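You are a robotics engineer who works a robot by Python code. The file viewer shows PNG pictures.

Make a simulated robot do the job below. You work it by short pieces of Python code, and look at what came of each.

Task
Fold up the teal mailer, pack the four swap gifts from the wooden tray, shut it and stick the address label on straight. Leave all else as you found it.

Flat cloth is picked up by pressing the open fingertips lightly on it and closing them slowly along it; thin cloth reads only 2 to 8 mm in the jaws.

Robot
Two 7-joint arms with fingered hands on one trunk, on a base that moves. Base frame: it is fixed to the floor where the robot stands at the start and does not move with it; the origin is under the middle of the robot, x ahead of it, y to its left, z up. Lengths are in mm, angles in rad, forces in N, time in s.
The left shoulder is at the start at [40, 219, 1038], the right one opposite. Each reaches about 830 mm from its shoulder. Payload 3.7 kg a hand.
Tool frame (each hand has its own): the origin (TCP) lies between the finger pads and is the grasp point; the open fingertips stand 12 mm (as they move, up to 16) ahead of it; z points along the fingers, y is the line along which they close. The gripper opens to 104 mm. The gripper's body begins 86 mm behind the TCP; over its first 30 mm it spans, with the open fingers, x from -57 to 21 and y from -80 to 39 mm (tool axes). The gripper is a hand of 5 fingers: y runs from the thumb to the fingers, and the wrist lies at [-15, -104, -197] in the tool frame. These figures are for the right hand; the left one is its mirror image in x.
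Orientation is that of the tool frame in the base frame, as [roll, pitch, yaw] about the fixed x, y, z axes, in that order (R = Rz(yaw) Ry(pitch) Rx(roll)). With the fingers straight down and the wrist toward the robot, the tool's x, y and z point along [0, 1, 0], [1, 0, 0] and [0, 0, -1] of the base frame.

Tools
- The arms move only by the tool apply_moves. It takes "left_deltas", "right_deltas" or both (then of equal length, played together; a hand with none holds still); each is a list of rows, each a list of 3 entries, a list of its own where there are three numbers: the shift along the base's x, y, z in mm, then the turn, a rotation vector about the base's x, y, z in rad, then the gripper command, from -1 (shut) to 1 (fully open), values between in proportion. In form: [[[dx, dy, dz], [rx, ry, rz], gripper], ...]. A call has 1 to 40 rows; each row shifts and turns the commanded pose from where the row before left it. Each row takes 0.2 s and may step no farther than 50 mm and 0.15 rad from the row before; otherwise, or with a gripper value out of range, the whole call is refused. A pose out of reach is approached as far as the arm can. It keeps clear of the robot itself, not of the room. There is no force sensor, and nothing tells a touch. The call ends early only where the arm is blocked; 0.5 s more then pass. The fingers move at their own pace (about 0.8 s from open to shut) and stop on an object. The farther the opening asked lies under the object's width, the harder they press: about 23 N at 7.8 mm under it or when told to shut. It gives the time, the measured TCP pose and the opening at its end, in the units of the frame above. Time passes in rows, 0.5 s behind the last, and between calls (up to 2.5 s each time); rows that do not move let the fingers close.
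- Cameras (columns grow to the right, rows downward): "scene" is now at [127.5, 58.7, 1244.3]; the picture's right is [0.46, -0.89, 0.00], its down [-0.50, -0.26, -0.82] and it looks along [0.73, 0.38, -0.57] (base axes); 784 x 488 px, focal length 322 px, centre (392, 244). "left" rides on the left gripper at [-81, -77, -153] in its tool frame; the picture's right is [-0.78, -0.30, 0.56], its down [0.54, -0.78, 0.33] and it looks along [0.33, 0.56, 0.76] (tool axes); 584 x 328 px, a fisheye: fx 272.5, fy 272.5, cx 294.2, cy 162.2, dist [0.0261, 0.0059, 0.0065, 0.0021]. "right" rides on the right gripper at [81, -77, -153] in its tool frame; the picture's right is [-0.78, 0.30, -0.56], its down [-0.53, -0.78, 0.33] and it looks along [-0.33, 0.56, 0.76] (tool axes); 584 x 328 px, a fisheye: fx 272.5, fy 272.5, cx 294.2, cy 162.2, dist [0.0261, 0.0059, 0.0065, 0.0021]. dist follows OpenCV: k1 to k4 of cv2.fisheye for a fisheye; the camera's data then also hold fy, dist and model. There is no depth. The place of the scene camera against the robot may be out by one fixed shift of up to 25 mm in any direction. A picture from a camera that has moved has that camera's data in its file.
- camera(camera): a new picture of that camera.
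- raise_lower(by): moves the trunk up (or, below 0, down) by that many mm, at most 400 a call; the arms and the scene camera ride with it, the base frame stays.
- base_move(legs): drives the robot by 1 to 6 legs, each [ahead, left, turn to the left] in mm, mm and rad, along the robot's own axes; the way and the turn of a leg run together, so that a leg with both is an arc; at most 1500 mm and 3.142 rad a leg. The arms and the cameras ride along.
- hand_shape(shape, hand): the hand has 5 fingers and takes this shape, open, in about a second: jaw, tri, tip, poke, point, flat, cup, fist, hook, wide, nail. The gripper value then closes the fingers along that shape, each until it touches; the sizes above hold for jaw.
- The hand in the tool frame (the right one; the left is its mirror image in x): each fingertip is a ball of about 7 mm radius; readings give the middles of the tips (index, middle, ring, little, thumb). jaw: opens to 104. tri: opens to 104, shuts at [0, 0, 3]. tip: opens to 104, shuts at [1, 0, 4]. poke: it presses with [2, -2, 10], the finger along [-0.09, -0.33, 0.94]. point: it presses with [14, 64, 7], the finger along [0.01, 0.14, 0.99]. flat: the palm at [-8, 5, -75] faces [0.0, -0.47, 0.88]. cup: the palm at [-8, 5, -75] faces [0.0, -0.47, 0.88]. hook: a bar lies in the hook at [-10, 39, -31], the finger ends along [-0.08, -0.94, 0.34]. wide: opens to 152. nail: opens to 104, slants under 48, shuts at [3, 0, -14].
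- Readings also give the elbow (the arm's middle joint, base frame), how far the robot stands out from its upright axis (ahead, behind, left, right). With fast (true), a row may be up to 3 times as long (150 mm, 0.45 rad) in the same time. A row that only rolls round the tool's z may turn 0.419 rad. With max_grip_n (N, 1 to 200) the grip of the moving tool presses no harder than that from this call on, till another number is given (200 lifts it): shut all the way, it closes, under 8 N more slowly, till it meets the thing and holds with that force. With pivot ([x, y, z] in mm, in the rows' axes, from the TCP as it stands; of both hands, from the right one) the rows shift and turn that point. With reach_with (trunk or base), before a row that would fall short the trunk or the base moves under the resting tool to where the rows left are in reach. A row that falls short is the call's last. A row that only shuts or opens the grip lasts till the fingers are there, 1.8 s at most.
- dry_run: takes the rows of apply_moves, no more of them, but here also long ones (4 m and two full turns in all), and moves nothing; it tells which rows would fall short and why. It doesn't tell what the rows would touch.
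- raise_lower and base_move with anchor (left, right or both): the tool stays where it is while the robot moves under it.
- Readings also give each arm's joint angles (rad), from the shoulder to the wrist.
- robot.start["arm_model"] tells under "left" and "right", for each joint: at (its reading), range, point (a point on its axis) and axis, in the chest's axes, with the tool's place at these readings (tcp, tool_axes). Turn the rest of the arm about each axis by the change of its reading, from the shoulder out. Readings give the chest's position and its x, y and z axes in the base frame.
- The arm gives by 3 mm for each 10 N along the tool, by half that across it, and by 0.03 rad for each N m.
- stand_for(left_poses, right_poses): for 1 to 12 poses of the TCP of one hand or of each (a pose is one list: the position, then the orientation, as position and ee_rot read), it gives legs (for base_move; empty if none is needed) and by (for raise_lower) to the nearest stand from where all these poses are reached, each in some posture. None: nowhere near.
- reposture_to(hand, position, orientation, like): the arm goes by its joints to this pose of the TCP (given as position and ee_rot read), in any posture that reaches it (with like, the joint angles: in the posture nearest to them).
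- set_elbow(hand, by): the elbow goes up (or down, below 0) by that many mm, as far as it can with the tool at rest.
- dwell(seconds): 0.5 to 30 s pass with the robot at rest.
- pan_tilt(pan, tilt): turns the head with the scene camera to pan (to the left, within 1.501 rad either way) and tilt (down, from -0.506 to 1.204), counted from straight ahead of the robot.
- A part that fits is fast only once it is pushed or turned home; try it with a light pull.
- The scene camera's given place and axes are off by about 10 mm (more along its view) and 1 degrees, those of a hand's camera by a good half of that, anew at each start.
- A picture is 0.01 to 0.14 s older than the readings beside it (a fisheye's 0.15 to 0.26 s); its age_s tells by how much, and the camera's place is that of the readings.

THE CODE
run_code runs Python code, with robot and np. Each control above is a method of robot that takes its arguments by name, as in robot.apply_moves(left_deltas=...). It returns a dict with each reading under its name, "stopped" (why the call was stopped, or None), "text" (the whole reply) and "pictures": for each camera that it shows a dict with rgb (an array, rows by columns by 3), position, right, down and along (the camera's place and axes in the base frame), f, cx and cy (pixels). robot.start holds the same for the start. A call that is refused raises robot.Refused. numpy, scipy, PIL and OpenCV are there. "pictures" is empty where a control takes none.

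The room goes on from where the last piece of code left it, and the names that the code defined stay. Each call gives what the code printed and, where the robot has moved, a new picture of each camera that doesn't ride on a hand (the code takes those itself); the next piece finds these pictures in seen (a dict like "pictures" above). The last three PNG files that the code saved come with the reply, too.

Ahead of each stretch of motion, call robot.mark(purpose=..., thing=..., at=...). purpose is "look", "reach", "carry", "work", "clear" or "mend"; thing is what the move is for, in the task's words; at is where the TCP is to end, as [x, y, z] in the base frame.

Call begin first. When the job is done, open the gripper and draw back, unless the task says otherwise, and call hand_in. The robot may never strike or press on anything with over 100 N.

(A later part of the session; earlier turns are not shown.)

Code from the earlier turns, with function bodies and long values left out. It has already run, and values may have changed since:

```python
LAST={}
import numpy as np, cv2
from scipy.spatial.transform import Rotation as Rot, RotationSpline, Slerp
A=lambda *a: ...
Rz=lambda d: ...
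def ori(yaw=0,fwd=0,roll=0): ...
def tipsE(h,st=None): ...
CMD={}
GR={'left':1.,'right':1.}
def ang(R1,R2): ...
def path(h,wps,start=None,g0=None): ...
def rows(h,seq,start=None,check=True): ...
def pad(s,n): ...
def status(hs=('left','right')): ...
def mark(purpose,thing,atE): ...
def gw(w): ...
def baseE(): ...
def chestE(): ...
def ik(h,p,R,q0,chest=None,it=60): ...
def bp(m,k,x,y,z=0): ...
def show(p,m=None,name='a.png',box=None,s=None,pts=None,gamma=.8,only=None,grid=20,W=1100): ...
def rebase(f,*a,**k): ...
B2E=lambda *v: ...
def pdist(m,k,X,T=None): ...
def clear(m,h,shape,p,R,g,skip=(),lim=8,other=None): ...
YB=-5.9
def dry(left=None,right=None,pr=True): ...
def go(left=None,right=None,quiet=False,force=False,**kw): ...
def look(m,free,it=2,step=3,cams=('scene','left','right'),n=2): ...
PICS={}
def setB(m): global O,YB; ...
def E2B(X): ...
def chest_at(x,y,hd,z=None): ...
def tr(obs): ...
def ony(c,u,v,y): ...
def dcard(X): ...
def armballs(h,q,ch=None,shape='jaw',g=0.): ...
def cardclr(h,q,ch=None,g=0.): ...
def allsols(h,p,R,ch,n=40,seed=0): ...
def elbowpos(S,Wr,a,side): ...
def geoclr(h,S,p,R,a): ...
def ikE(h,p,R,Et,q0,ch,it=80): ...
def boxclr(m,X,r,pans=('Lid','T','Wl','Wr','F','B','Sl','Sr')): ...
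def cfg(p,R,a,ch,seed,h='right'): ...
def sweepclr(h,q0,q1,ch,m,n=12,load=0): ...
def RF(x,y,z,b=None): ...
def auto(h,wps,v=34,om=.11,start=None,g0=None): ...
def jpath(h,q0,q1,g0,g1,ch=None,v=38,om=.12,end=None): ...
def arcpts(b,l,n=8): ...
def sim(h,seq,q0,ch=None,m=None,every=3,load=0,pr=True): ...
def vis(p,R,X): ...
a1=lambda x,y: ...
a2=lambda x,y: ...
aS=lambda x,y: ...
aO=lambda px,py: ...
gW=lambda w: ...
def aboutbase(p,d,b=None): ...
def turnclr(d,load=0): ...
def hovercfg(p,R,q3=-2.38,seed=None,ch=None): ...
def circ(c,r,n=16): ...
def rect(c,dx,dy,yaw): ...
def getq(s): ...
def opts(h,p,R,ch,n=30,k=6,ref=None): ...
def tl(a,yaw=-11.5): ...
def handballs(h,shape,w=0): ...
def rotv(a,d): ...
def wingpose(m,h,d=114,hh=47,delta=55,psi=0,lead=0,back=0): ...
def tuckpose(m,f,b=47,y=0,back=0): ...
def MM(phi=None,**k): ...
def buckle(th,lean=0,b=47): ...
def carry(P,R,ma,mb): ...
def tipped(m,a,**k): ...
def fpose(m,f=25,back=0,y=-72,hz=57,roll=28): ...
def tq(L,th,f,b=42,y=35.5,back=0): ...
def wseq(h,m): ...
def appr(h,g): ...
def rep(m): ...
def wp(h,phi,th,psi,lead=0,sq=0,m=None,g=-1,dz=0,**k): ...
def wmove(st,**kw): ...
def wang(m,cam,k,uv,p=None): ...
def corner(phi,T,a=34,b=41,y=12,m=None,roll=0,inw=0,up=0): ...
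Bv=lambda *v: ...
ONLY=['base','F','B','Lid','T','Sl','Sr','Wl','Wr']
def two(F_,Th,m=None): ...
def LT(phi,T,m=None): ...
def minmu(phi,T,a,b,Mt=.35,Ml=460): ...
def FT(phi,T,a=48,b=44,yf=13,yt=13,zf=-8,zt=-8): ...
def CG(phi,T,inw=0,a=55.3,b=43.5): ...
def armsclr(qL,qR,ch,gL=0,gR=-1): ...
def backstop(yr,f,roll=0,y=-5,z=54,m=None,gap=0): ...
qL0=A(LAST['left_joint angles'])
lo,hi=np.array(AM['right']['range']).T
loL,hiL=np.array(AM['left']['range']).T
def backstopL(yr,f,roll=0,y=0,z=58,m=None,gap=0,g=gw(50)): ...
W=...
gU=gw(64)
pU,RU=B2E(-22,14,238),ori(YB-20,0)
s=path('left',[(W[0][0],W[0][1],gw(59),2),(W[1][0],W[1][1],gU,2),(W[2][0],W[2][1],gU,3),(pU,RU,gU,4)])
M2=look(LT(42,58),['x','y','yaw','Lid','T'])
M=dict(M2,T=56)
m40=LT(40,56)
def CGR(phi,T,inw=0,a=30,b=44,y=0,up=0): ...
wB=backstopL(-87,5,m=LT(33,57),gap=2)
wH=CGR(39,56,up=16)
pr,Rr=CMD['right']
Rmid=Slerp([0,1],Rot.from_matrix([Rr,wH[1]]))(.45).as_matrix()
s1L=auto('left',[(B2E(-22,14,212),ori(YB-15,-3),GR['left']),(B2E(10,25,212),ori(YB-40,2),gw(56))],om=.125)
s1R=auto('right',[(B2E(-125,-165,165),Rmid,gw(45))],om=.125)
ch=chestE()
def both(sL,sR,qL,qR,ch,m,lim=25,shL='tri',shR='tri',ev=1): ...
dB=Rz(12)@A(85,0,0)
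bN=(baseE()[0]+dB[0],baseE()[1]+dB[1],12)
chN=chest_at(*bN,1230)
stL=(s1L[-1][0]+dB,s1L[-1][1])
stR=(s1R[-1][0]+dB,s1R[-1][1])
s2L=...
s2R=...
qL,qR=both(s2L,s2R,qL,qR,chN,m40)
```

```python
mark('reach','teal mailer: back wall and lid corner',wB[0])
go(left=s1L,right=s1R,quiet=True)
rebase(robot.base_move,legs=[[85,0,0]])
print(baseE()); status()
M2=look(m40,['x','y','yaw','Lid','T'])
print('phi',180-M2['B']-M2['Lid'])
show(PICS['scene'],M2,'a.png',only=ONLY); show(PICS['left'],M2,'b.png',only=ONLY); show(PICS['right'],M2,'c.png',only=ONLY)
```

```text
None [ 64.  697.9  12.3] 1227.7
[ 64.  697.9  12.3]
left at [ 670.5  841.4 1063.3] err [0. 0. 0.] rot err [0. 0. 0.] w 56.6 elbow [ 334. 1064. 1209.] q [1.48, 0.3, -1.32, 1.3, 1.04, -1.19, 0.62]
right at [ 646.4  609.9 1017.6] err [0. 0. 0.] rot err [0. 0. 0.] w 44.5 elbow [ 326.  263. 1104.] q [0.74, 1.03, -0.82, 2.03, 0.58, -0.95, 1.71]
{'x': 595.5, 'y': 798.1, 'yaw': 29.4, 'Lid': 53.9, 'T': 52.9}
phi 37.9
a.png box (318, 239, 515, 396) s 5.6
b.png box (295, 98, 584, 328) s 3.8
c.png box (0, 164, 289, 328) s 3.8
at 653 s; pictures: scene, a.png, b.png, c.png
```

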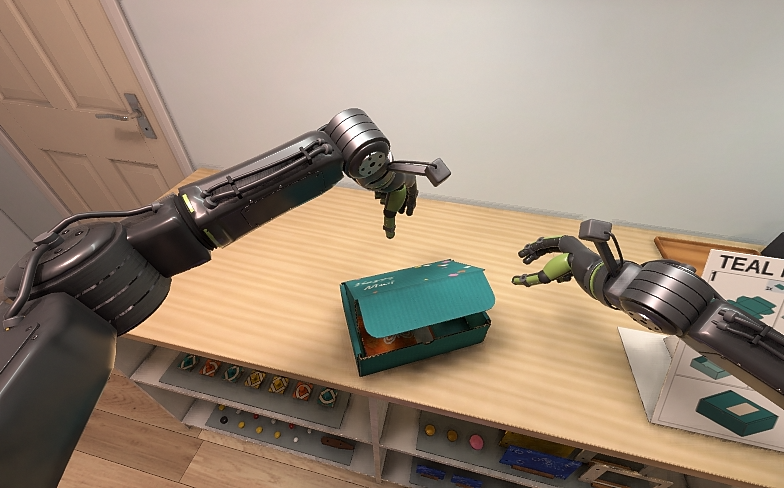

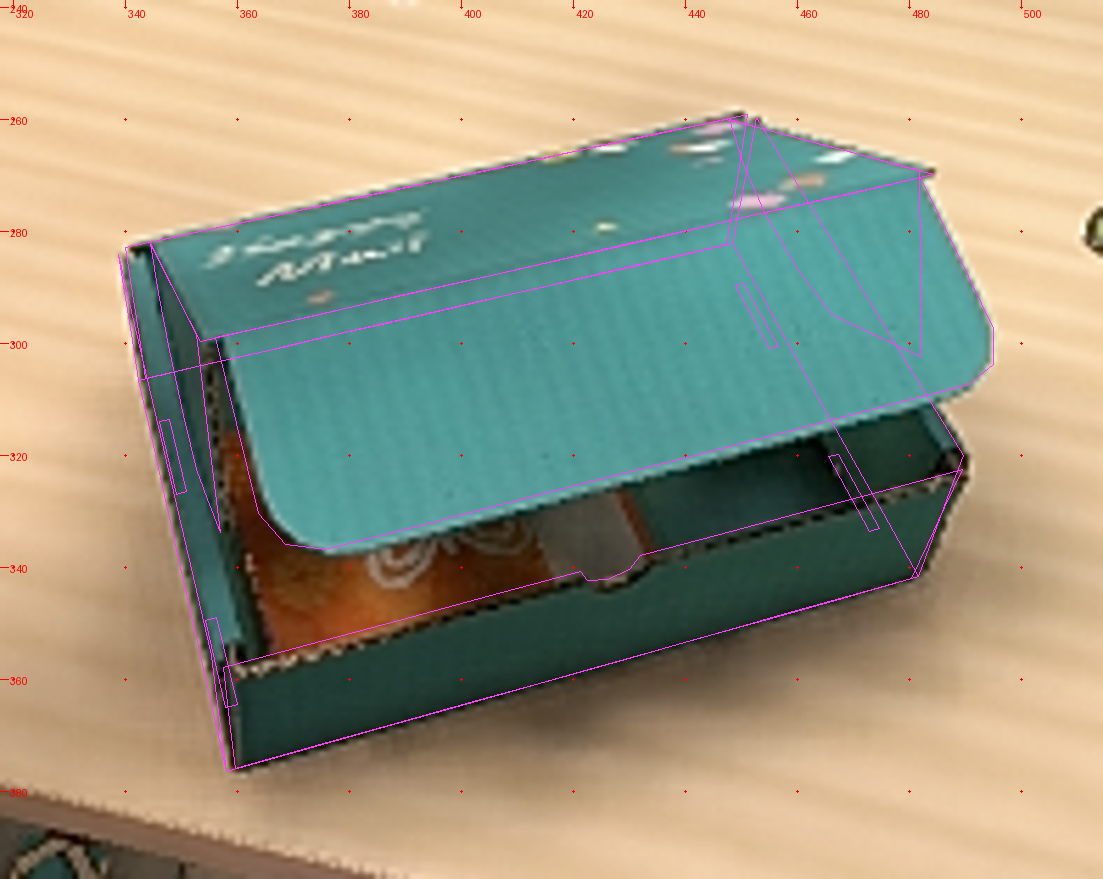

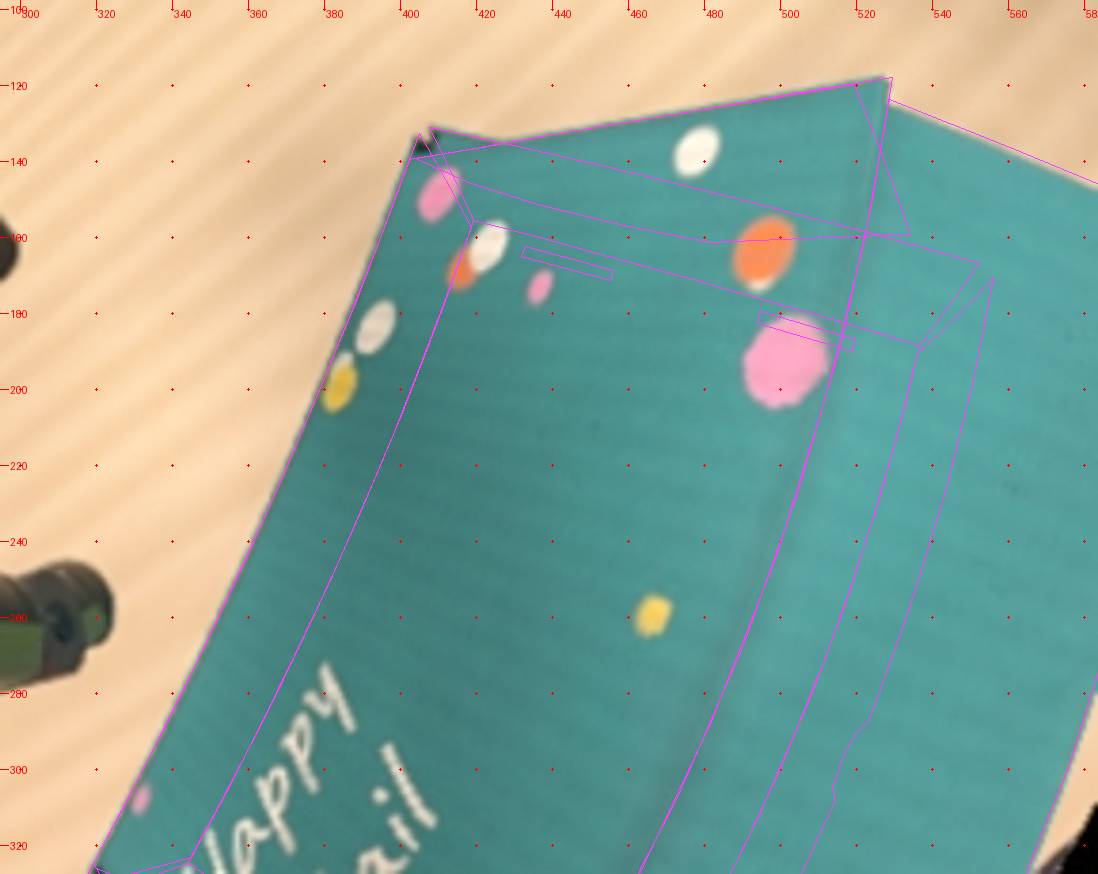

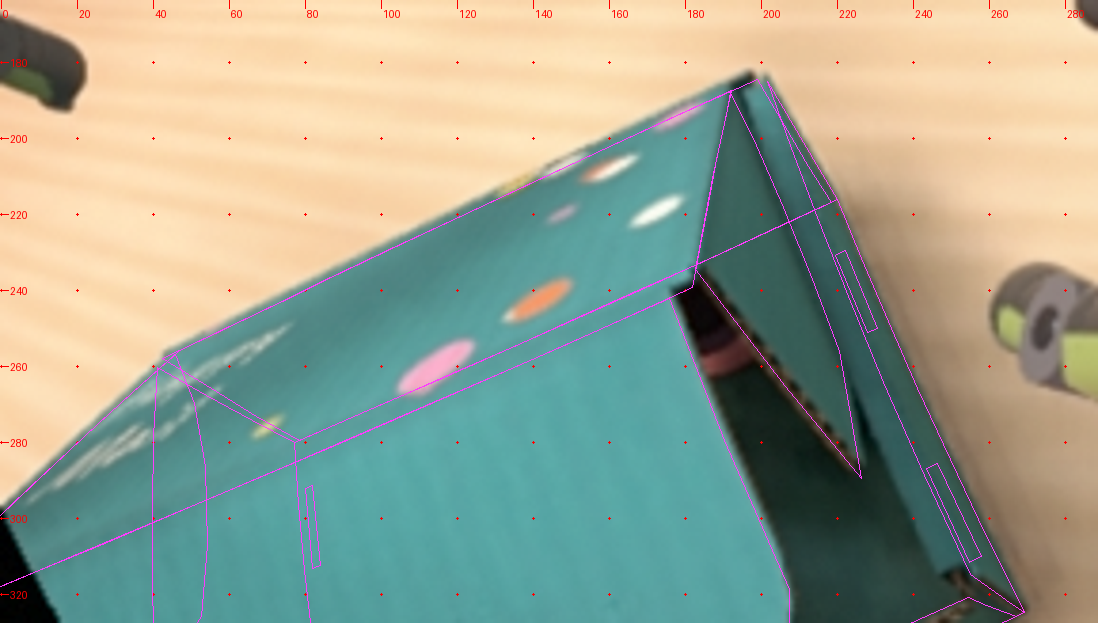

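```python
M=dict(M2,F=85.3,T=54); setB(M); m40=LT(38.5,54)
wB=backstopL(-87,5,m=LT(33,57),gap=1); wH=CGR(38,54,up=12)
pr,Rr=CMD['right']
s2L=auto('left',[(B2E(112,3,150),ori(YB-80,5),wB[2]),(B2E(108,0,85),wB[1],wB[2]),(wB[0],wB[1],wB[2],3)],om=.125)
s2R=auto('right',[(B2E(-68,-60,208),Slerp([0,1],Rot.from_matrix([Rr,wH[1]]))(.8).as_matrix(),wH[2]),(wH[0],wH[1],wH[2],4)],om=.115)
qL,qR=both(s2L,s2R,A(LAST['left_joint angles']),A(LAST['right_joint angles']),chestE(),m40,lim=15)
print(robot.dry_run(left_deltas=rows('left',pad(s2L,max(len(s2L),len(s2R)))),right_deltas=rows('right',pad(s2R,max(len(s2L),len(s2R)))))['text'][:1500])
```

```text
0 [ 95.   2. 209.] [ -55. -172.  178.] arms 137 card 151 mg 0.72 0.45  [] []
1 [101.   3. 203.] [ -61. -155.  187.] arms 138 card 168 mg 0.72 0.43  [] []
2 [106.   3. 193.] [ -65. -139.  195.] arms 140 card 173 mg 0.71 0.42  [] []
3 [109.   3. 181.] [ -69. -122.  200.] arms 143 card 174 mg 0.70 0.42  [] []
4 [111.   3. 166.] [ -71. -106.  204.] arms 148 card 171 mg 0.67 0.43  [] []
5 [112.   3. 150.] [-71. -90. 206.] arms 146 card 164 mg 0.64 0.45  [] []
6 [110.   2. 117.] [-70. -75. 208.] arms 134 card 156 mg 0.60 0.49  [] []
7 [108.  -0.  85.] [-68. -60. 208.] arms 122 card 149 mg 0.55 0.49  ['B-index 10', 'Lid-index 10'] []
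8 [106.  -1.  71.] [-65. -45. 206.] arms 104 card 145 mg 0.54 0.46  ['B-index 6', 'Lid-index 6'] []
9 [104.  -1.  62.] [-60. -30. 200.] arms 85 card 142 mg 0.54 0.45  ['B-index 3', 'Lid-index 4'] []
10 [101.  -0.  58.] [-55. -15. 191.] arms 67 card 142 mg 0.55 0.44  ['B-index 1', 'Lid-index 1'] ['Lid-middle 11']
11 [101.  -0.  58.] [-48.   0. 181.] arms 47 card 145 mg 0.55 0.44  ['B-index 1', 'Lid-index 1'] ['Lid-index 7', 'T-thumb 10']
every row is in reach
left fingertips at the last pose, as now bent (base frame): [[-232.0, 1045.0, 909.0], [-231.0, 1062.0, 909.0], [-276.0, 1082.0, 964.0], [-277.0, 1094.0, 971.0], [-302.0, 1059.0, 904.0]]
right fingertips at the last pose, as now bent (base frame): [[-291.0, 938.0, 1025.0], [-273.0, 936.0, 1025.0], [-261.0, 903.0, 1089.0], [-250.0, 902.0, 1095.0], [-290.0, 877.0, 1032.0]]
at 653 s; pictures: scene
```

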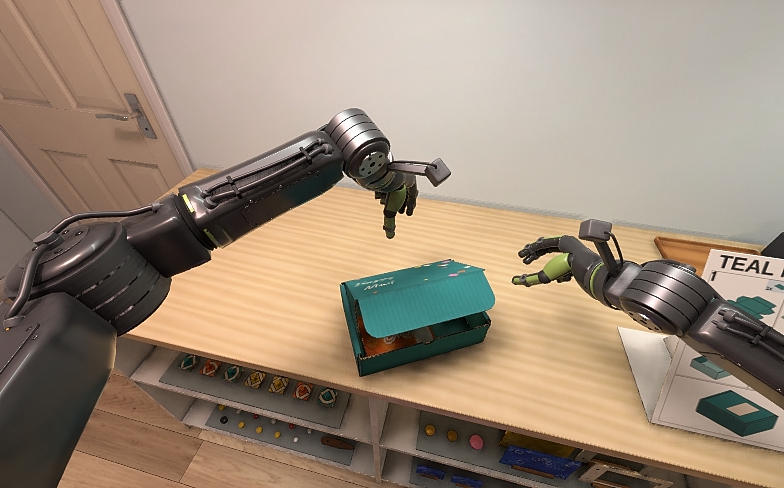

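```python
mark('reach','teal mailer: back wall and lid corner',wH[0])
go(left=s2L,right=s2R)
M2=look(m40,['x','y','yaw','Lid','T'])
print('phi',180-M2['B']-M2['Lid'],'lid',pdist(M2,'Lid',tipsE('right')[:2])[1].round(1),'T',pdist(M2,'T',tipsE('right')[4:])[1].round(1),'B',pdist(M2,'B',tipsE('left')[[0,4]])[1].round(1))
show(PICS['scene'],M2,'a.png',only=ONLY); show(PICS['left'],None,'b.png'); show(PICS['right'],M2,'c.png',only=ONLY)
```

```text
left at [684.  849.2 909.8] err [ 0.5  1.5 -0.2] rot err [-0.   0.1  0. ] w 50.5 elbow [ 339. 1009. 1125.] q [1.2, 0.13, -1.08, 0.65, 1.58, -1.03, -0.95]
right at [ 553.1  774.9 1031.4] err [-0.5  0.5 -1.4] rot err [-0.2 -0.2 -0.2] w 58.0 elbow [ 449.  439. 1159.] q [1.29, 0.44, -1.19, 1.83, 0.92, -1.57, 0.94]
{'x': 596.0, 'y': 798.1, 'yaw': 29.5, 'Lid': 55.3, 'T': 54.2}
phi 36.5 lid [[291.9   9.7 -18.5]
 [292.9  -8.  -18.2]] T [[353.2   1.8 -21.2]] B [[138.2 -30.8  -9.9]
 [134.3  34.3 -15.8]]
a.png box (319, 239, 515, 396) s 5.6
b.png box (0, 0, 584, 328) s 1.9
c.png box (86, 34, 406, 328) s 3.0
at 657 s; pictures: scene, a.png, b.png, c.png
```

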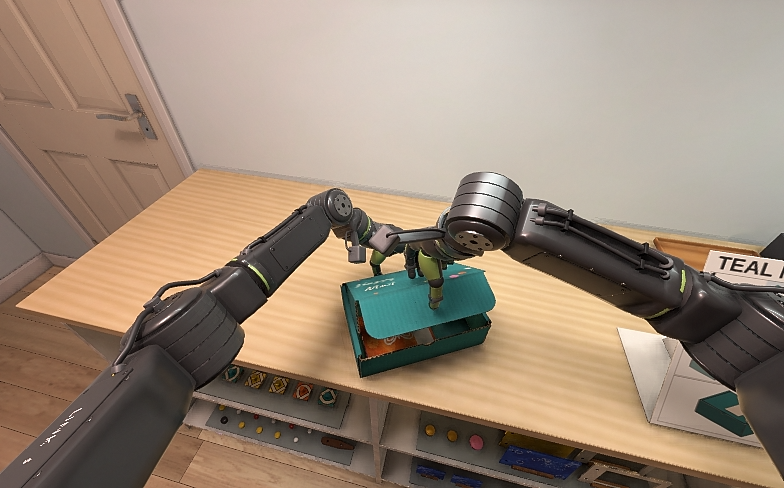

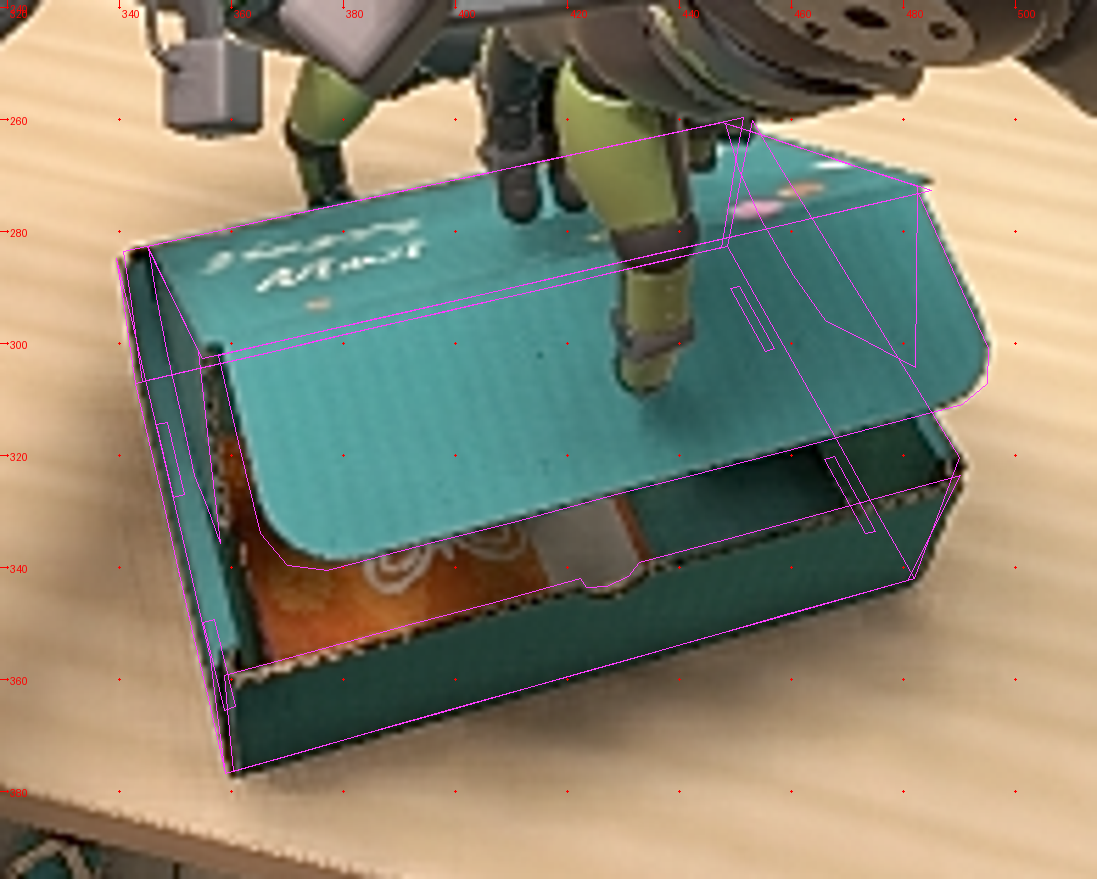

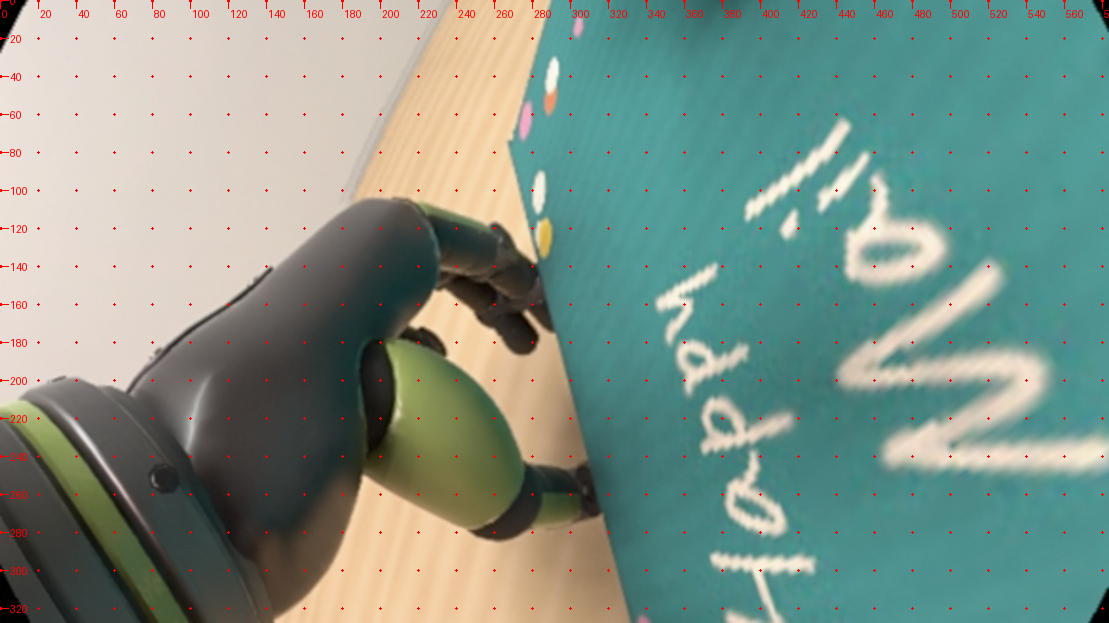

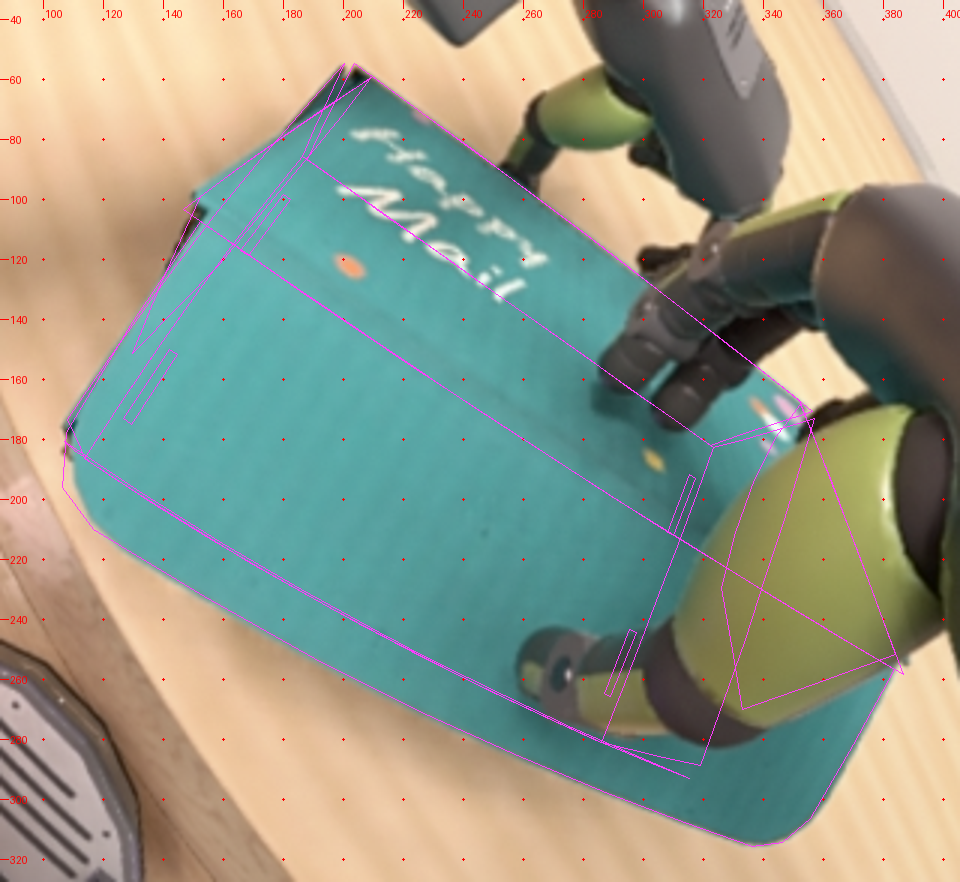

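```python
Bv=lambda *v: Rz(YB)@A(*v)
KK=[(37.8,56,0,0),(36.8,62,.5,0),(35.3,72,1.5,.5),(33.7,81,2.8,1.5),(32,89.5,3.4,2),(30.3,97,3.8,2.5),(28.6,103.5,4.2,2.5)]
s=[]
for ph,T,iw,dx in KK:
    p,R,g=CGR(ph,T,iw,a=35,b=44); s.append((p+Bv(dx,0,0),R,g))
s[0]=(s[0][0],s[0][1],GR['right']); s[1]=(s[1][0],s[1][1],GR['right'])
s=[((CMD['right'][0]+s[0][0])/2,Slerp([0,1],Rot.from_matrix([CMD['right'][1],s[0][1]]))(.5).as_matrix(),GR['right'])]+s
print([round((x[2]+1)*52,1) for x in s])
sl=path('left',[(wB[0]+Bv(-1.5,0,0),None,None,2),(wB[0]+Bv(-4.5,0,0),None,None,4)])
print([(round(float(np.linalg.norm(r[0]))),round(float(np.linalg.norm(r[1])),2)) for r in rows('right',s,check=False)])
both(sl,s,A(LAST['left_joint angles']),A(LAST['right_joint angles']),chestE(),LT(28.6,103.5),lim=6,ev=7)
```

```text
[58.5, 58.5, 58.5, 57.0, 52.9, 49.3, 45.9, 42.7]
[(7, 0.01), (7, 0.01), (5, 0.08), (7, 0.12), (7, 0.12), (7, 0.11), (6, 0.11), (5, 0.1)]
0 [100.  -0.  58.] [-48.   0. 173.] arms 47 card 144 mg 0.54 0.44  ['B-index -0', 'Lid-index 0'] []
7 [97. -0. 58.] [-48.   0. 130.] arms 58 card 135 mg 0.56 0.37  ['B-index -4', 'Lid-index -3'] ['Lid-index -2', 'T-thumb -4']
at 657 s; pictures: none, as the robot has not moved
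```

```python
s[3]=(s[3][0],s[3][1],gw(55.4)); s[4]=(s[4][0],s[4][1],gw(52.2)); s[5]=(s[5][0],s[5][1],gw(49.0)); s[6]=(s[6][0],s[6][1],gw(45.8)); s[7]=(s[7][0],s[7][1],gw(42.6))
mark('work','teal mailer tuck flap',s[-1][0])
go(left=sl,right=s)
M2=look(LT(28.6,98),['x','y','yaw','Lid','T'])
print('phi',180-M2['B']-M2['Lid'],'lid',pdist(M2,'Lid',tipsE('right')[:2])[1].round(1),'T',pdist(M2,'T',tipsE('right')[4:])[1].round(1),'B',pdist(M2,'B',tipsE('left')[[0,4]])[1].round(1))
show(PICS['scene'],M2,'a.png',only=ONLY); show(PICS['right'],None,'b.png'); show(PICS['right'],M2,'c.png',only=['F','T','Lid'])
```

```text
left at [681.5 847.2 908.9] err [ 2.   1.8 -1.1] rot err [-0.   0.1  0.4] w 50.9 elbow [ 338. 1012. 1120.] q [1.19, 0.14, -1.09, 0.7, 1.57, -1.02, -0.92]
right at [552.3 773.8 982.8] err [-1.6 -0.9  1. ] rot err [-0.2  0.1  0.2] w 45.1 elbow [ 397.  380. 1075.] q [0.95, 0.62, -1.35, 2.15, -0.02, -1.23, 1.26]
{'x': 593.6, 'y': 796.0, 'yaw': 29.5, 'Lid': 63.5, 'T': 105.0}
phi 28.299999999999997 lid [[279.8  10.   -8.8]
 [280.5  -8.   -9.5]] T [[356.3   1.1  -5.8]] B [[138.1 -31.  -11.4]
 [133.4  34.5 -15.6]]
a.png box (319, 239, 511, 397) s 5.6
b.png box (0, 0, 584, 328) s 1.9
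c.png box (44, 57, 435, 328) s 2.8
at 659 s; pictures: scene, a.png, b.png, c.png
```

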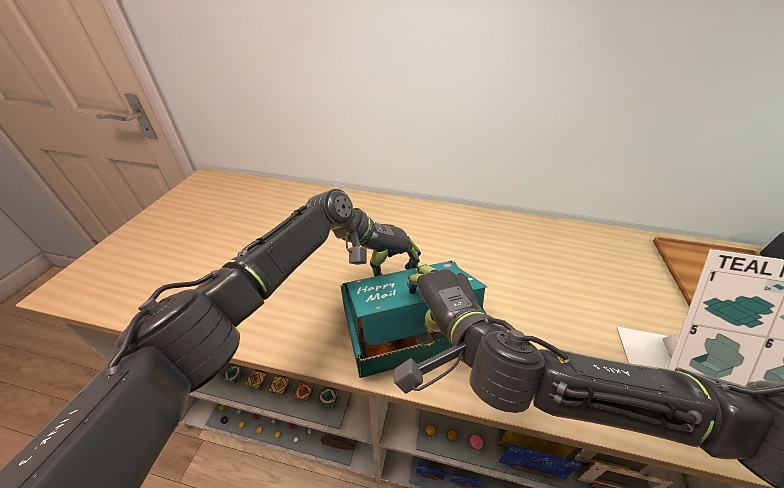

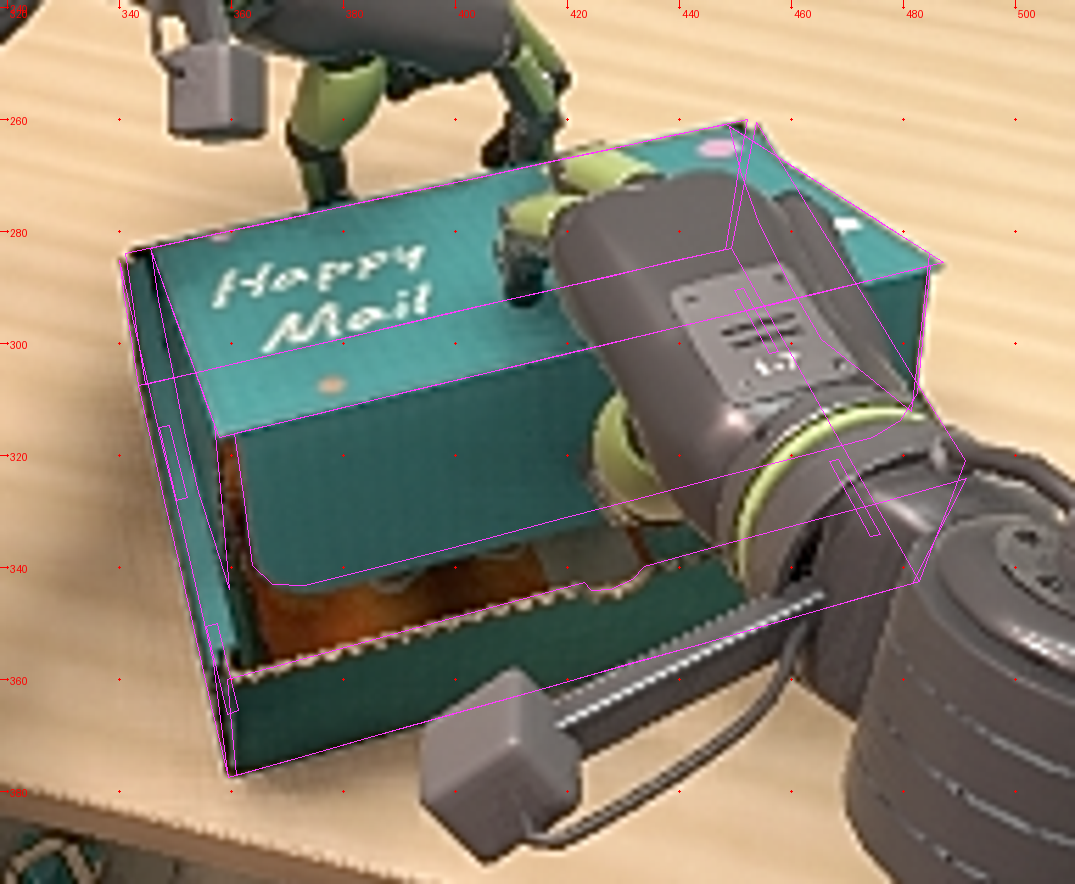

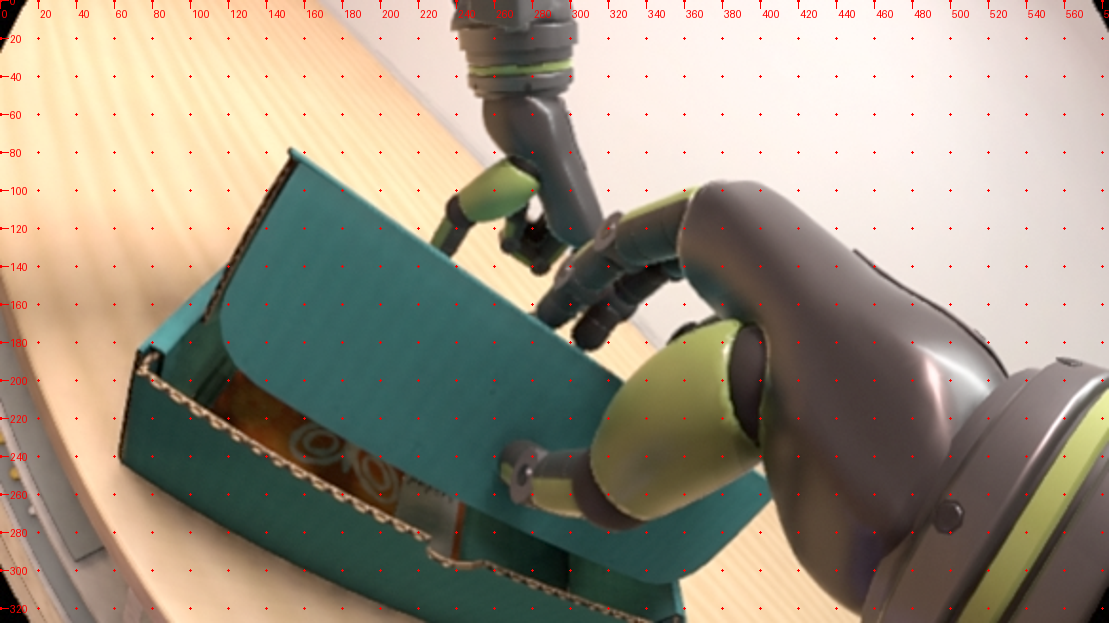

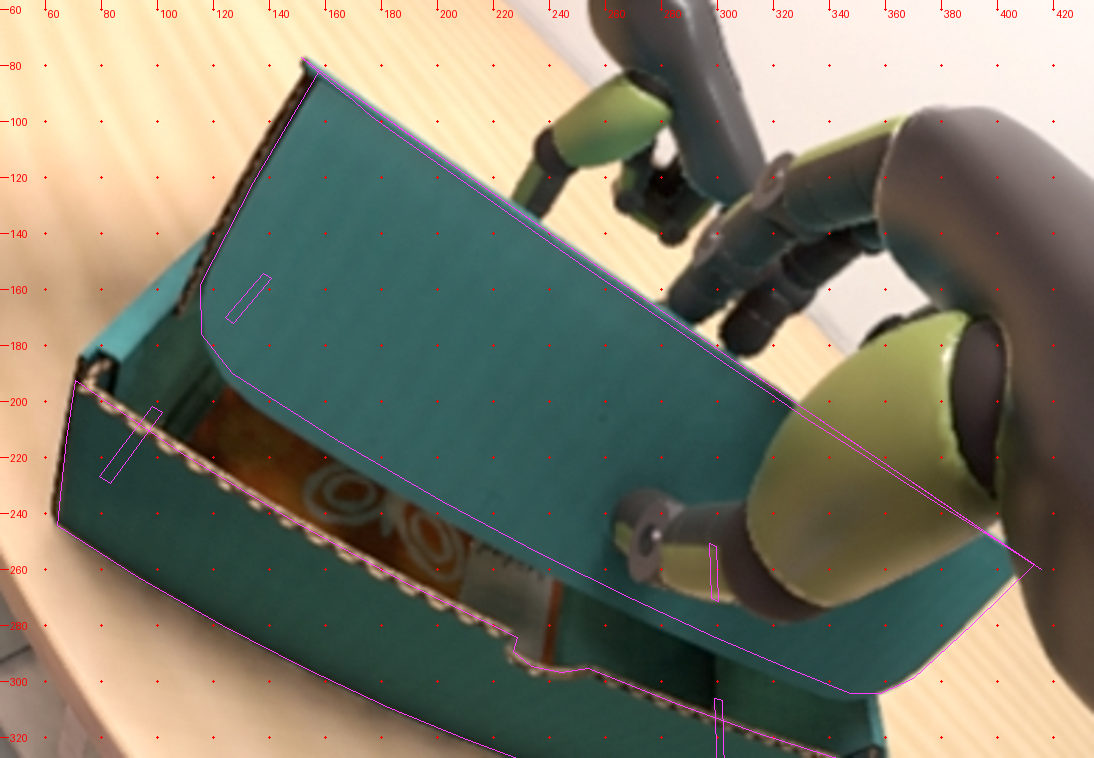

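```python
M=dict(M2); setB(M)
H=B2E(84,0,75.5); ax=Bv(0,-1,0)
def swing(P,R,d,keep=1.):
    Q=Rot.from_rotvec(ax*np.radians(d)).as_matrix(); Q2=Rot.from_rotvec(ax*np.radians(d*keep)).as_matrix(); return H+Q@(P-H),Q2@R
P0,R0=CMD['right']; g=GR['right']
s=[(*swing(P0,R0,d,.6),g) for d in(2,4.7,7.4,10,11.3)]
for x,d in zip(s,(2,4.7,7.4,10,11.3)):
    m=LT(28.3-d,104); print(E2B(x[0]).round(0),'tip',E2B(bp(m,'T',382,0,-1)).round(0),clear(m,'right','tri',*x,lim=14))
sim('right',s,LAST['right_joint angles'],chestE())
mark('work','teal mailer tuck flap',s[-1][0])
go(right=s)
M2=look(LT(17,102),['x','y','yaw','Lid'])
print('phi',180-M2['B']-M2['Lid'],'lid',pdist(M2,'Lid',tipsE('right')[:2])[1].round(1),'T',pdist(M2,'T',tipsE('right')[4:])[1].round(1))
show(PICS['scene'],M2,'a.png',only=ONLY); show(PICS['right'],None,'b.png')
```

```text
[-47.   1. 125.] tip [-74.  -0.  82.] ['Lid-middle -1', 'T-thumb -6']
[-49.   1. 119.] tip [-74.   0.  75.] ['Lid-middle -1', 'T-thumb -6']
[-51.   1. 113.] tip [-74.  -0.  67.] ['Lid-middle -1', 'T-thumb -5']
[-52.   1. 107.] tip [-73.   0.  60.] ['F-thumb 10', 'Lid-middle -2', 'T-thumb -5']
[-53.   1. 103.] tip [-73.  -0.  57.] ['F-thumb 7', 'Lid-middle -2', 'T-thumb -5']
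2 [549. 772. 965.] elb [ 388.  369. 1056.] q [0.86, 0.63, -1.38, 2.14, -0.22, -1.18, 1.33] m 0.38 j4 card 139@8 box 999 
4 [547. 771. 955.] elb [ 379.  365. 1048.] q [0.82, 0.64, -1.4, 2.12, -0.32, -1.15, 1.37] m 0.39 j4 card 141@8 box 999 
worst card 135 box 999
right at [546.1 770.  957.6] err [-0.7 -0.6  2.1] rot err [-0.1  0.2  0.3] w 44.9 elbow [ 377.  363. 1053.] q [0.83, 0.65, -1.4, 2.13, -0.31, -1.15, 1.38]
{'x': 593.0, 'y': 795.8, 'yaw': 29.3, 'Lid': 76.4}
phi 15.399999999999991 lid [[276.6   9.6 -12.5]
 [277.1  -8.4 -13.3]] T [[348.8   0.5  -4. ]]
a.png box (319, 239, 511, 397) s 5.6
b.png box (0, 0, 584, 328) s 1.9
at 660 s; pictures: scene, a.png, b.png
```

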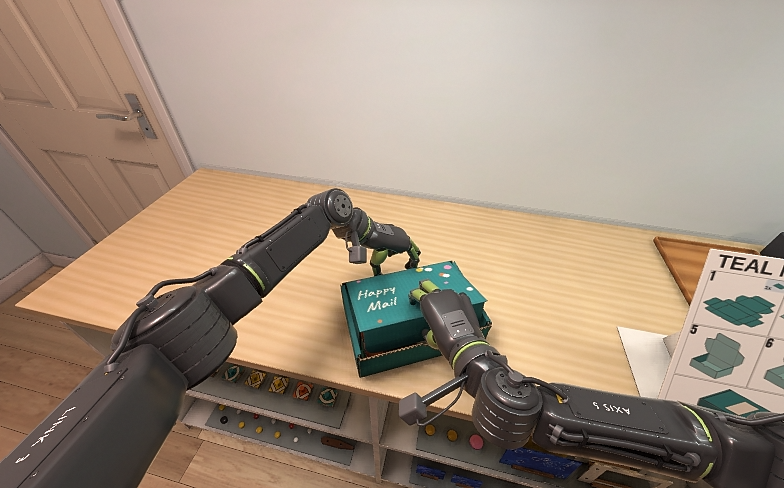

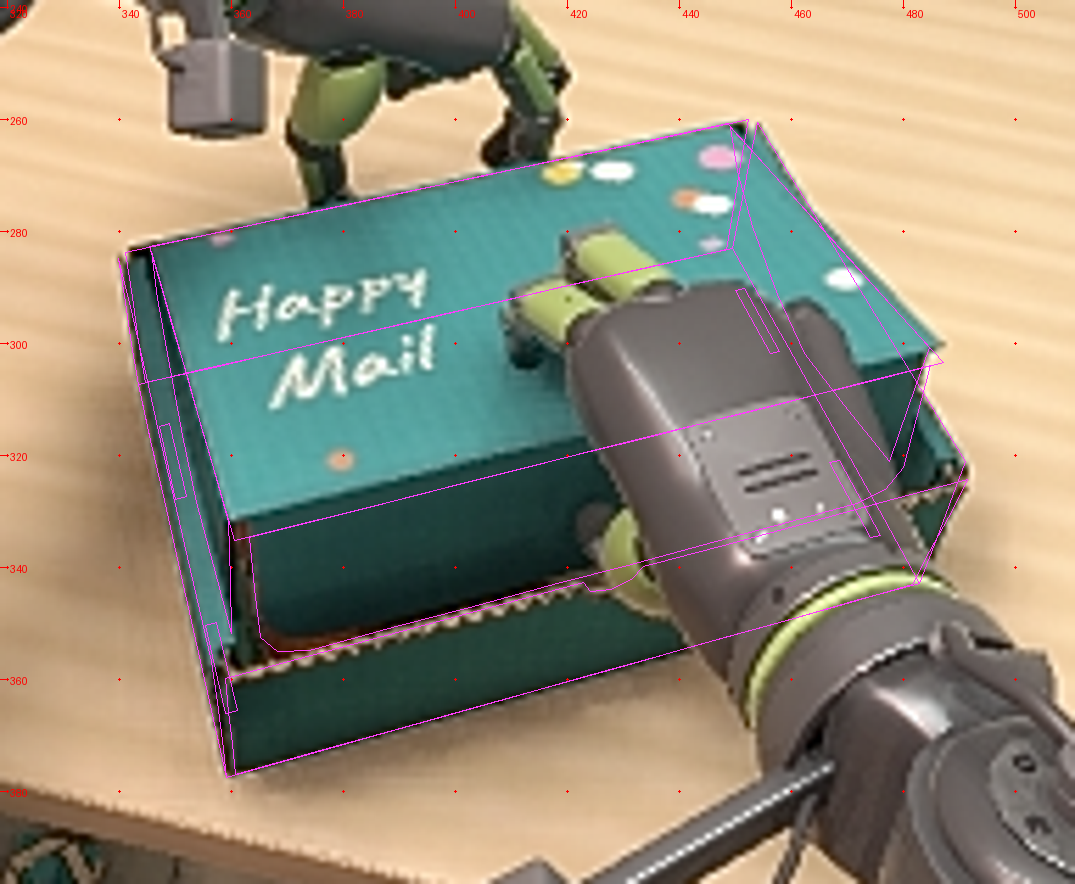

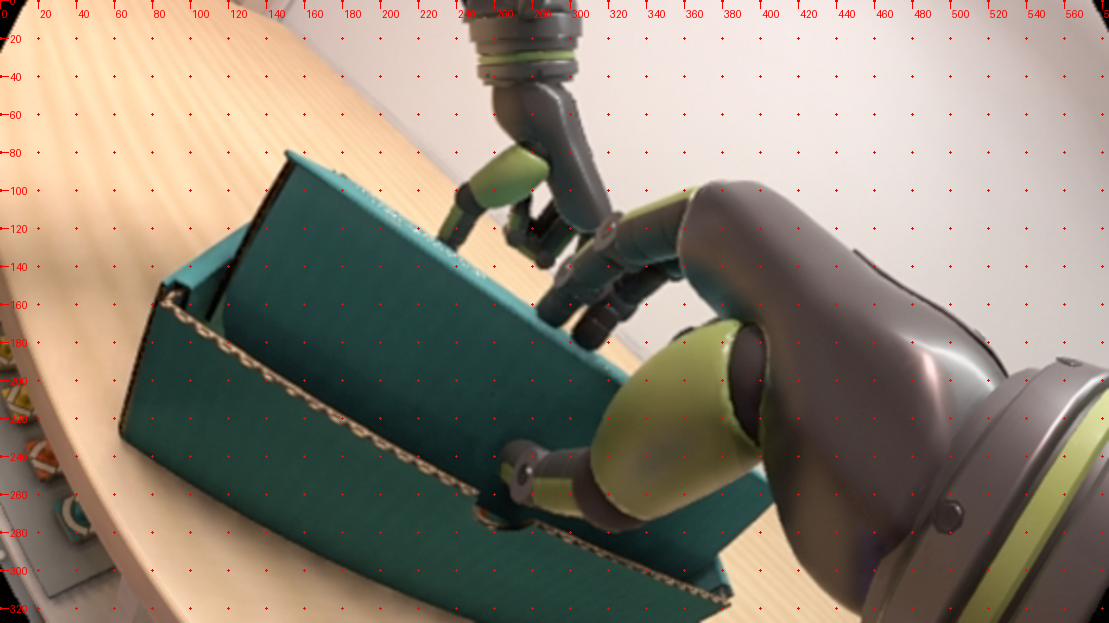

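```python
M=dict(M2); setB(M)
P0,R0=CMD['right']; F0=P0+R0@A(0,42.6/2+7.5,3.5); print('F0',E2B(F0),'f',np.degrees(np.arcsin((Rz(-YB)@R0)[0,2])))
def byF(F_,f,w): R=ori(YB,f); return (F_-R@A(0,w/2+7.5,3.5),R,gw(w))
f0=E2B(F0); y0=f0[1]
KK=[((f0[0]-.5,f0[2]),39,48),((f0[0]-1.5,f0[2]-.5),33,54),((f0[0]-3,f0[2]-4),27,60),((-36,108),22,65),((-38,99),18,69),((-39,91),15,69),((-39.5,85),13,69),((-39.5,81.5),12,69),((-39.5,81.5),12,69)]
s=[byF(B2E(k[0][0],y0,k[0][1]),k[1],k[2]) for k in KK]
for x,ph in zip(s,(17,17,15,11,7,3,0,0,0)): print(E2B(x[0]).round(0),clear(LT(ph,92),'right','tri',*x,lim=14))
pl,Rl=CMD['left']
sl=path('left',[(None,None,None,2),(pl+Bv(10,4,12),None,None,2),(pl+Bv(10,50,75),Rz(10)@Rl,None,4)])
both(sl,s,A(LAST['left_joint angles']),A(LAST['right_joint angles']),chestE(),LT(5,92),lim=-9,ev=2)
```

```text
F0 [-27.3   0.7 117.8] f 36.48862880358574
[-54.   1. 101.] ['F-thumb 3', 'Lid-middle -2', 'T-thumb -5']
[-60.   1. 101.] ['F-thumb 3', 'Lid-index -3', 'T-thumb -2']
[-65.   1. 100.] ['F-thumb 6', 'Lid-index -2', 'T-ring 7']
[-74.   1.  96.] ['Lid-index -1']
[-79.   1.  89.] ['Lid-middle -1']
[-80.   1.  84.] ['Lid-index -1']
[-81.   1.  79.] ['Lid-index -0']
[-81.   1.  76.] ['Lid-index -4']
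[-81.   1.  76.] ['Lid-index -4']
0 [100.   1.  58.] [-54.   1. 101.] arms 76 card 144 mg 0.56 0.40  [] []
2 [104.   2.  62.] [-65.   1. 100.] arms 82 card 138 mg 0.55 0.36  [] []
4 [112.  12.  80.] [-79.   1.  89.] arms 107 card 136 mg 0.59 0.36  [] []
6 [112.  35. 112.] [-81.   1.  79.] arms 129 card 134 mg 0.72 0.40  [] []
8 [110.  51. 133.] [-81.   1.  76.] arms 140 card 134 mg 0.80 0.41  [] []
at 660 s; pictures: none, as the robot has not moved
```

```python
KK=[((f0[0]-.5,f0[2]),34,48),((f0[0]-1.5,f0[2]-.5),29,54),((f0[0]-3,f0[2]-4),24,60),((-34,108),20,65),((-35.5,99),17,69),((-36.5,91),14,69),((-37,85),13,69),((-37,81.5),12,69),((-37,81.5),12,69)]
s=[byF(B2E(k[0][0],y0,k[0][1]),k[1],k[2]) for k in KK]
mark('work','teal mailer lid',s[-1][0])
go(left=sl,right=s)
M2=look(LT(0.5,90),['x','y','yaw','Lid'])
print('phi',180-M2['B']-M2['Lid'],'tips',np.array([E2B(t) for t in tipsE('right')[:2]]).round(1))
show(PICS['scene'],None,'a.png',box=(319,239,511,397)); show(PICS['right'],None,'b.png'); show(PICS['left'],None,'c.png')
```

```text
left at [664.4 892.9 985. ] err [ 0.6 -1.   0. ] rot err [ 0.1  0.1 -0.4] w 50.8 elbow [ 313. 1082. 1146.] q [1.27, 0.38, -1.14, 1.07, 1.52, -1.05, -0.53]
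right at [523.9 758.1 929.1] err [0.  0.3 0.9] rot err [ 0.2 -0.5 -0. ] w 69.0 elbow [ 401.  382. 1078.] q [0.97, 0.61, -1.37, 2.1, 0.28, -1.31, 1.19]
{'x': 593.1, 'y': 795.3, 'yaw': 29.1, 'Lid': 94.1}
phi -2.299999999999997 tips [[-36.1   8.9  82.3]
 [-36.2  -7.8  82.5]]
a.png box (319, 239, 511, 397) s 5.6
b.png box (0, 0, 584, 328) s 1.9
c.png box (0, 0, 584, 328) s 1.9
at 664 s; pictures: scene, a.png, b.png, c.png
```

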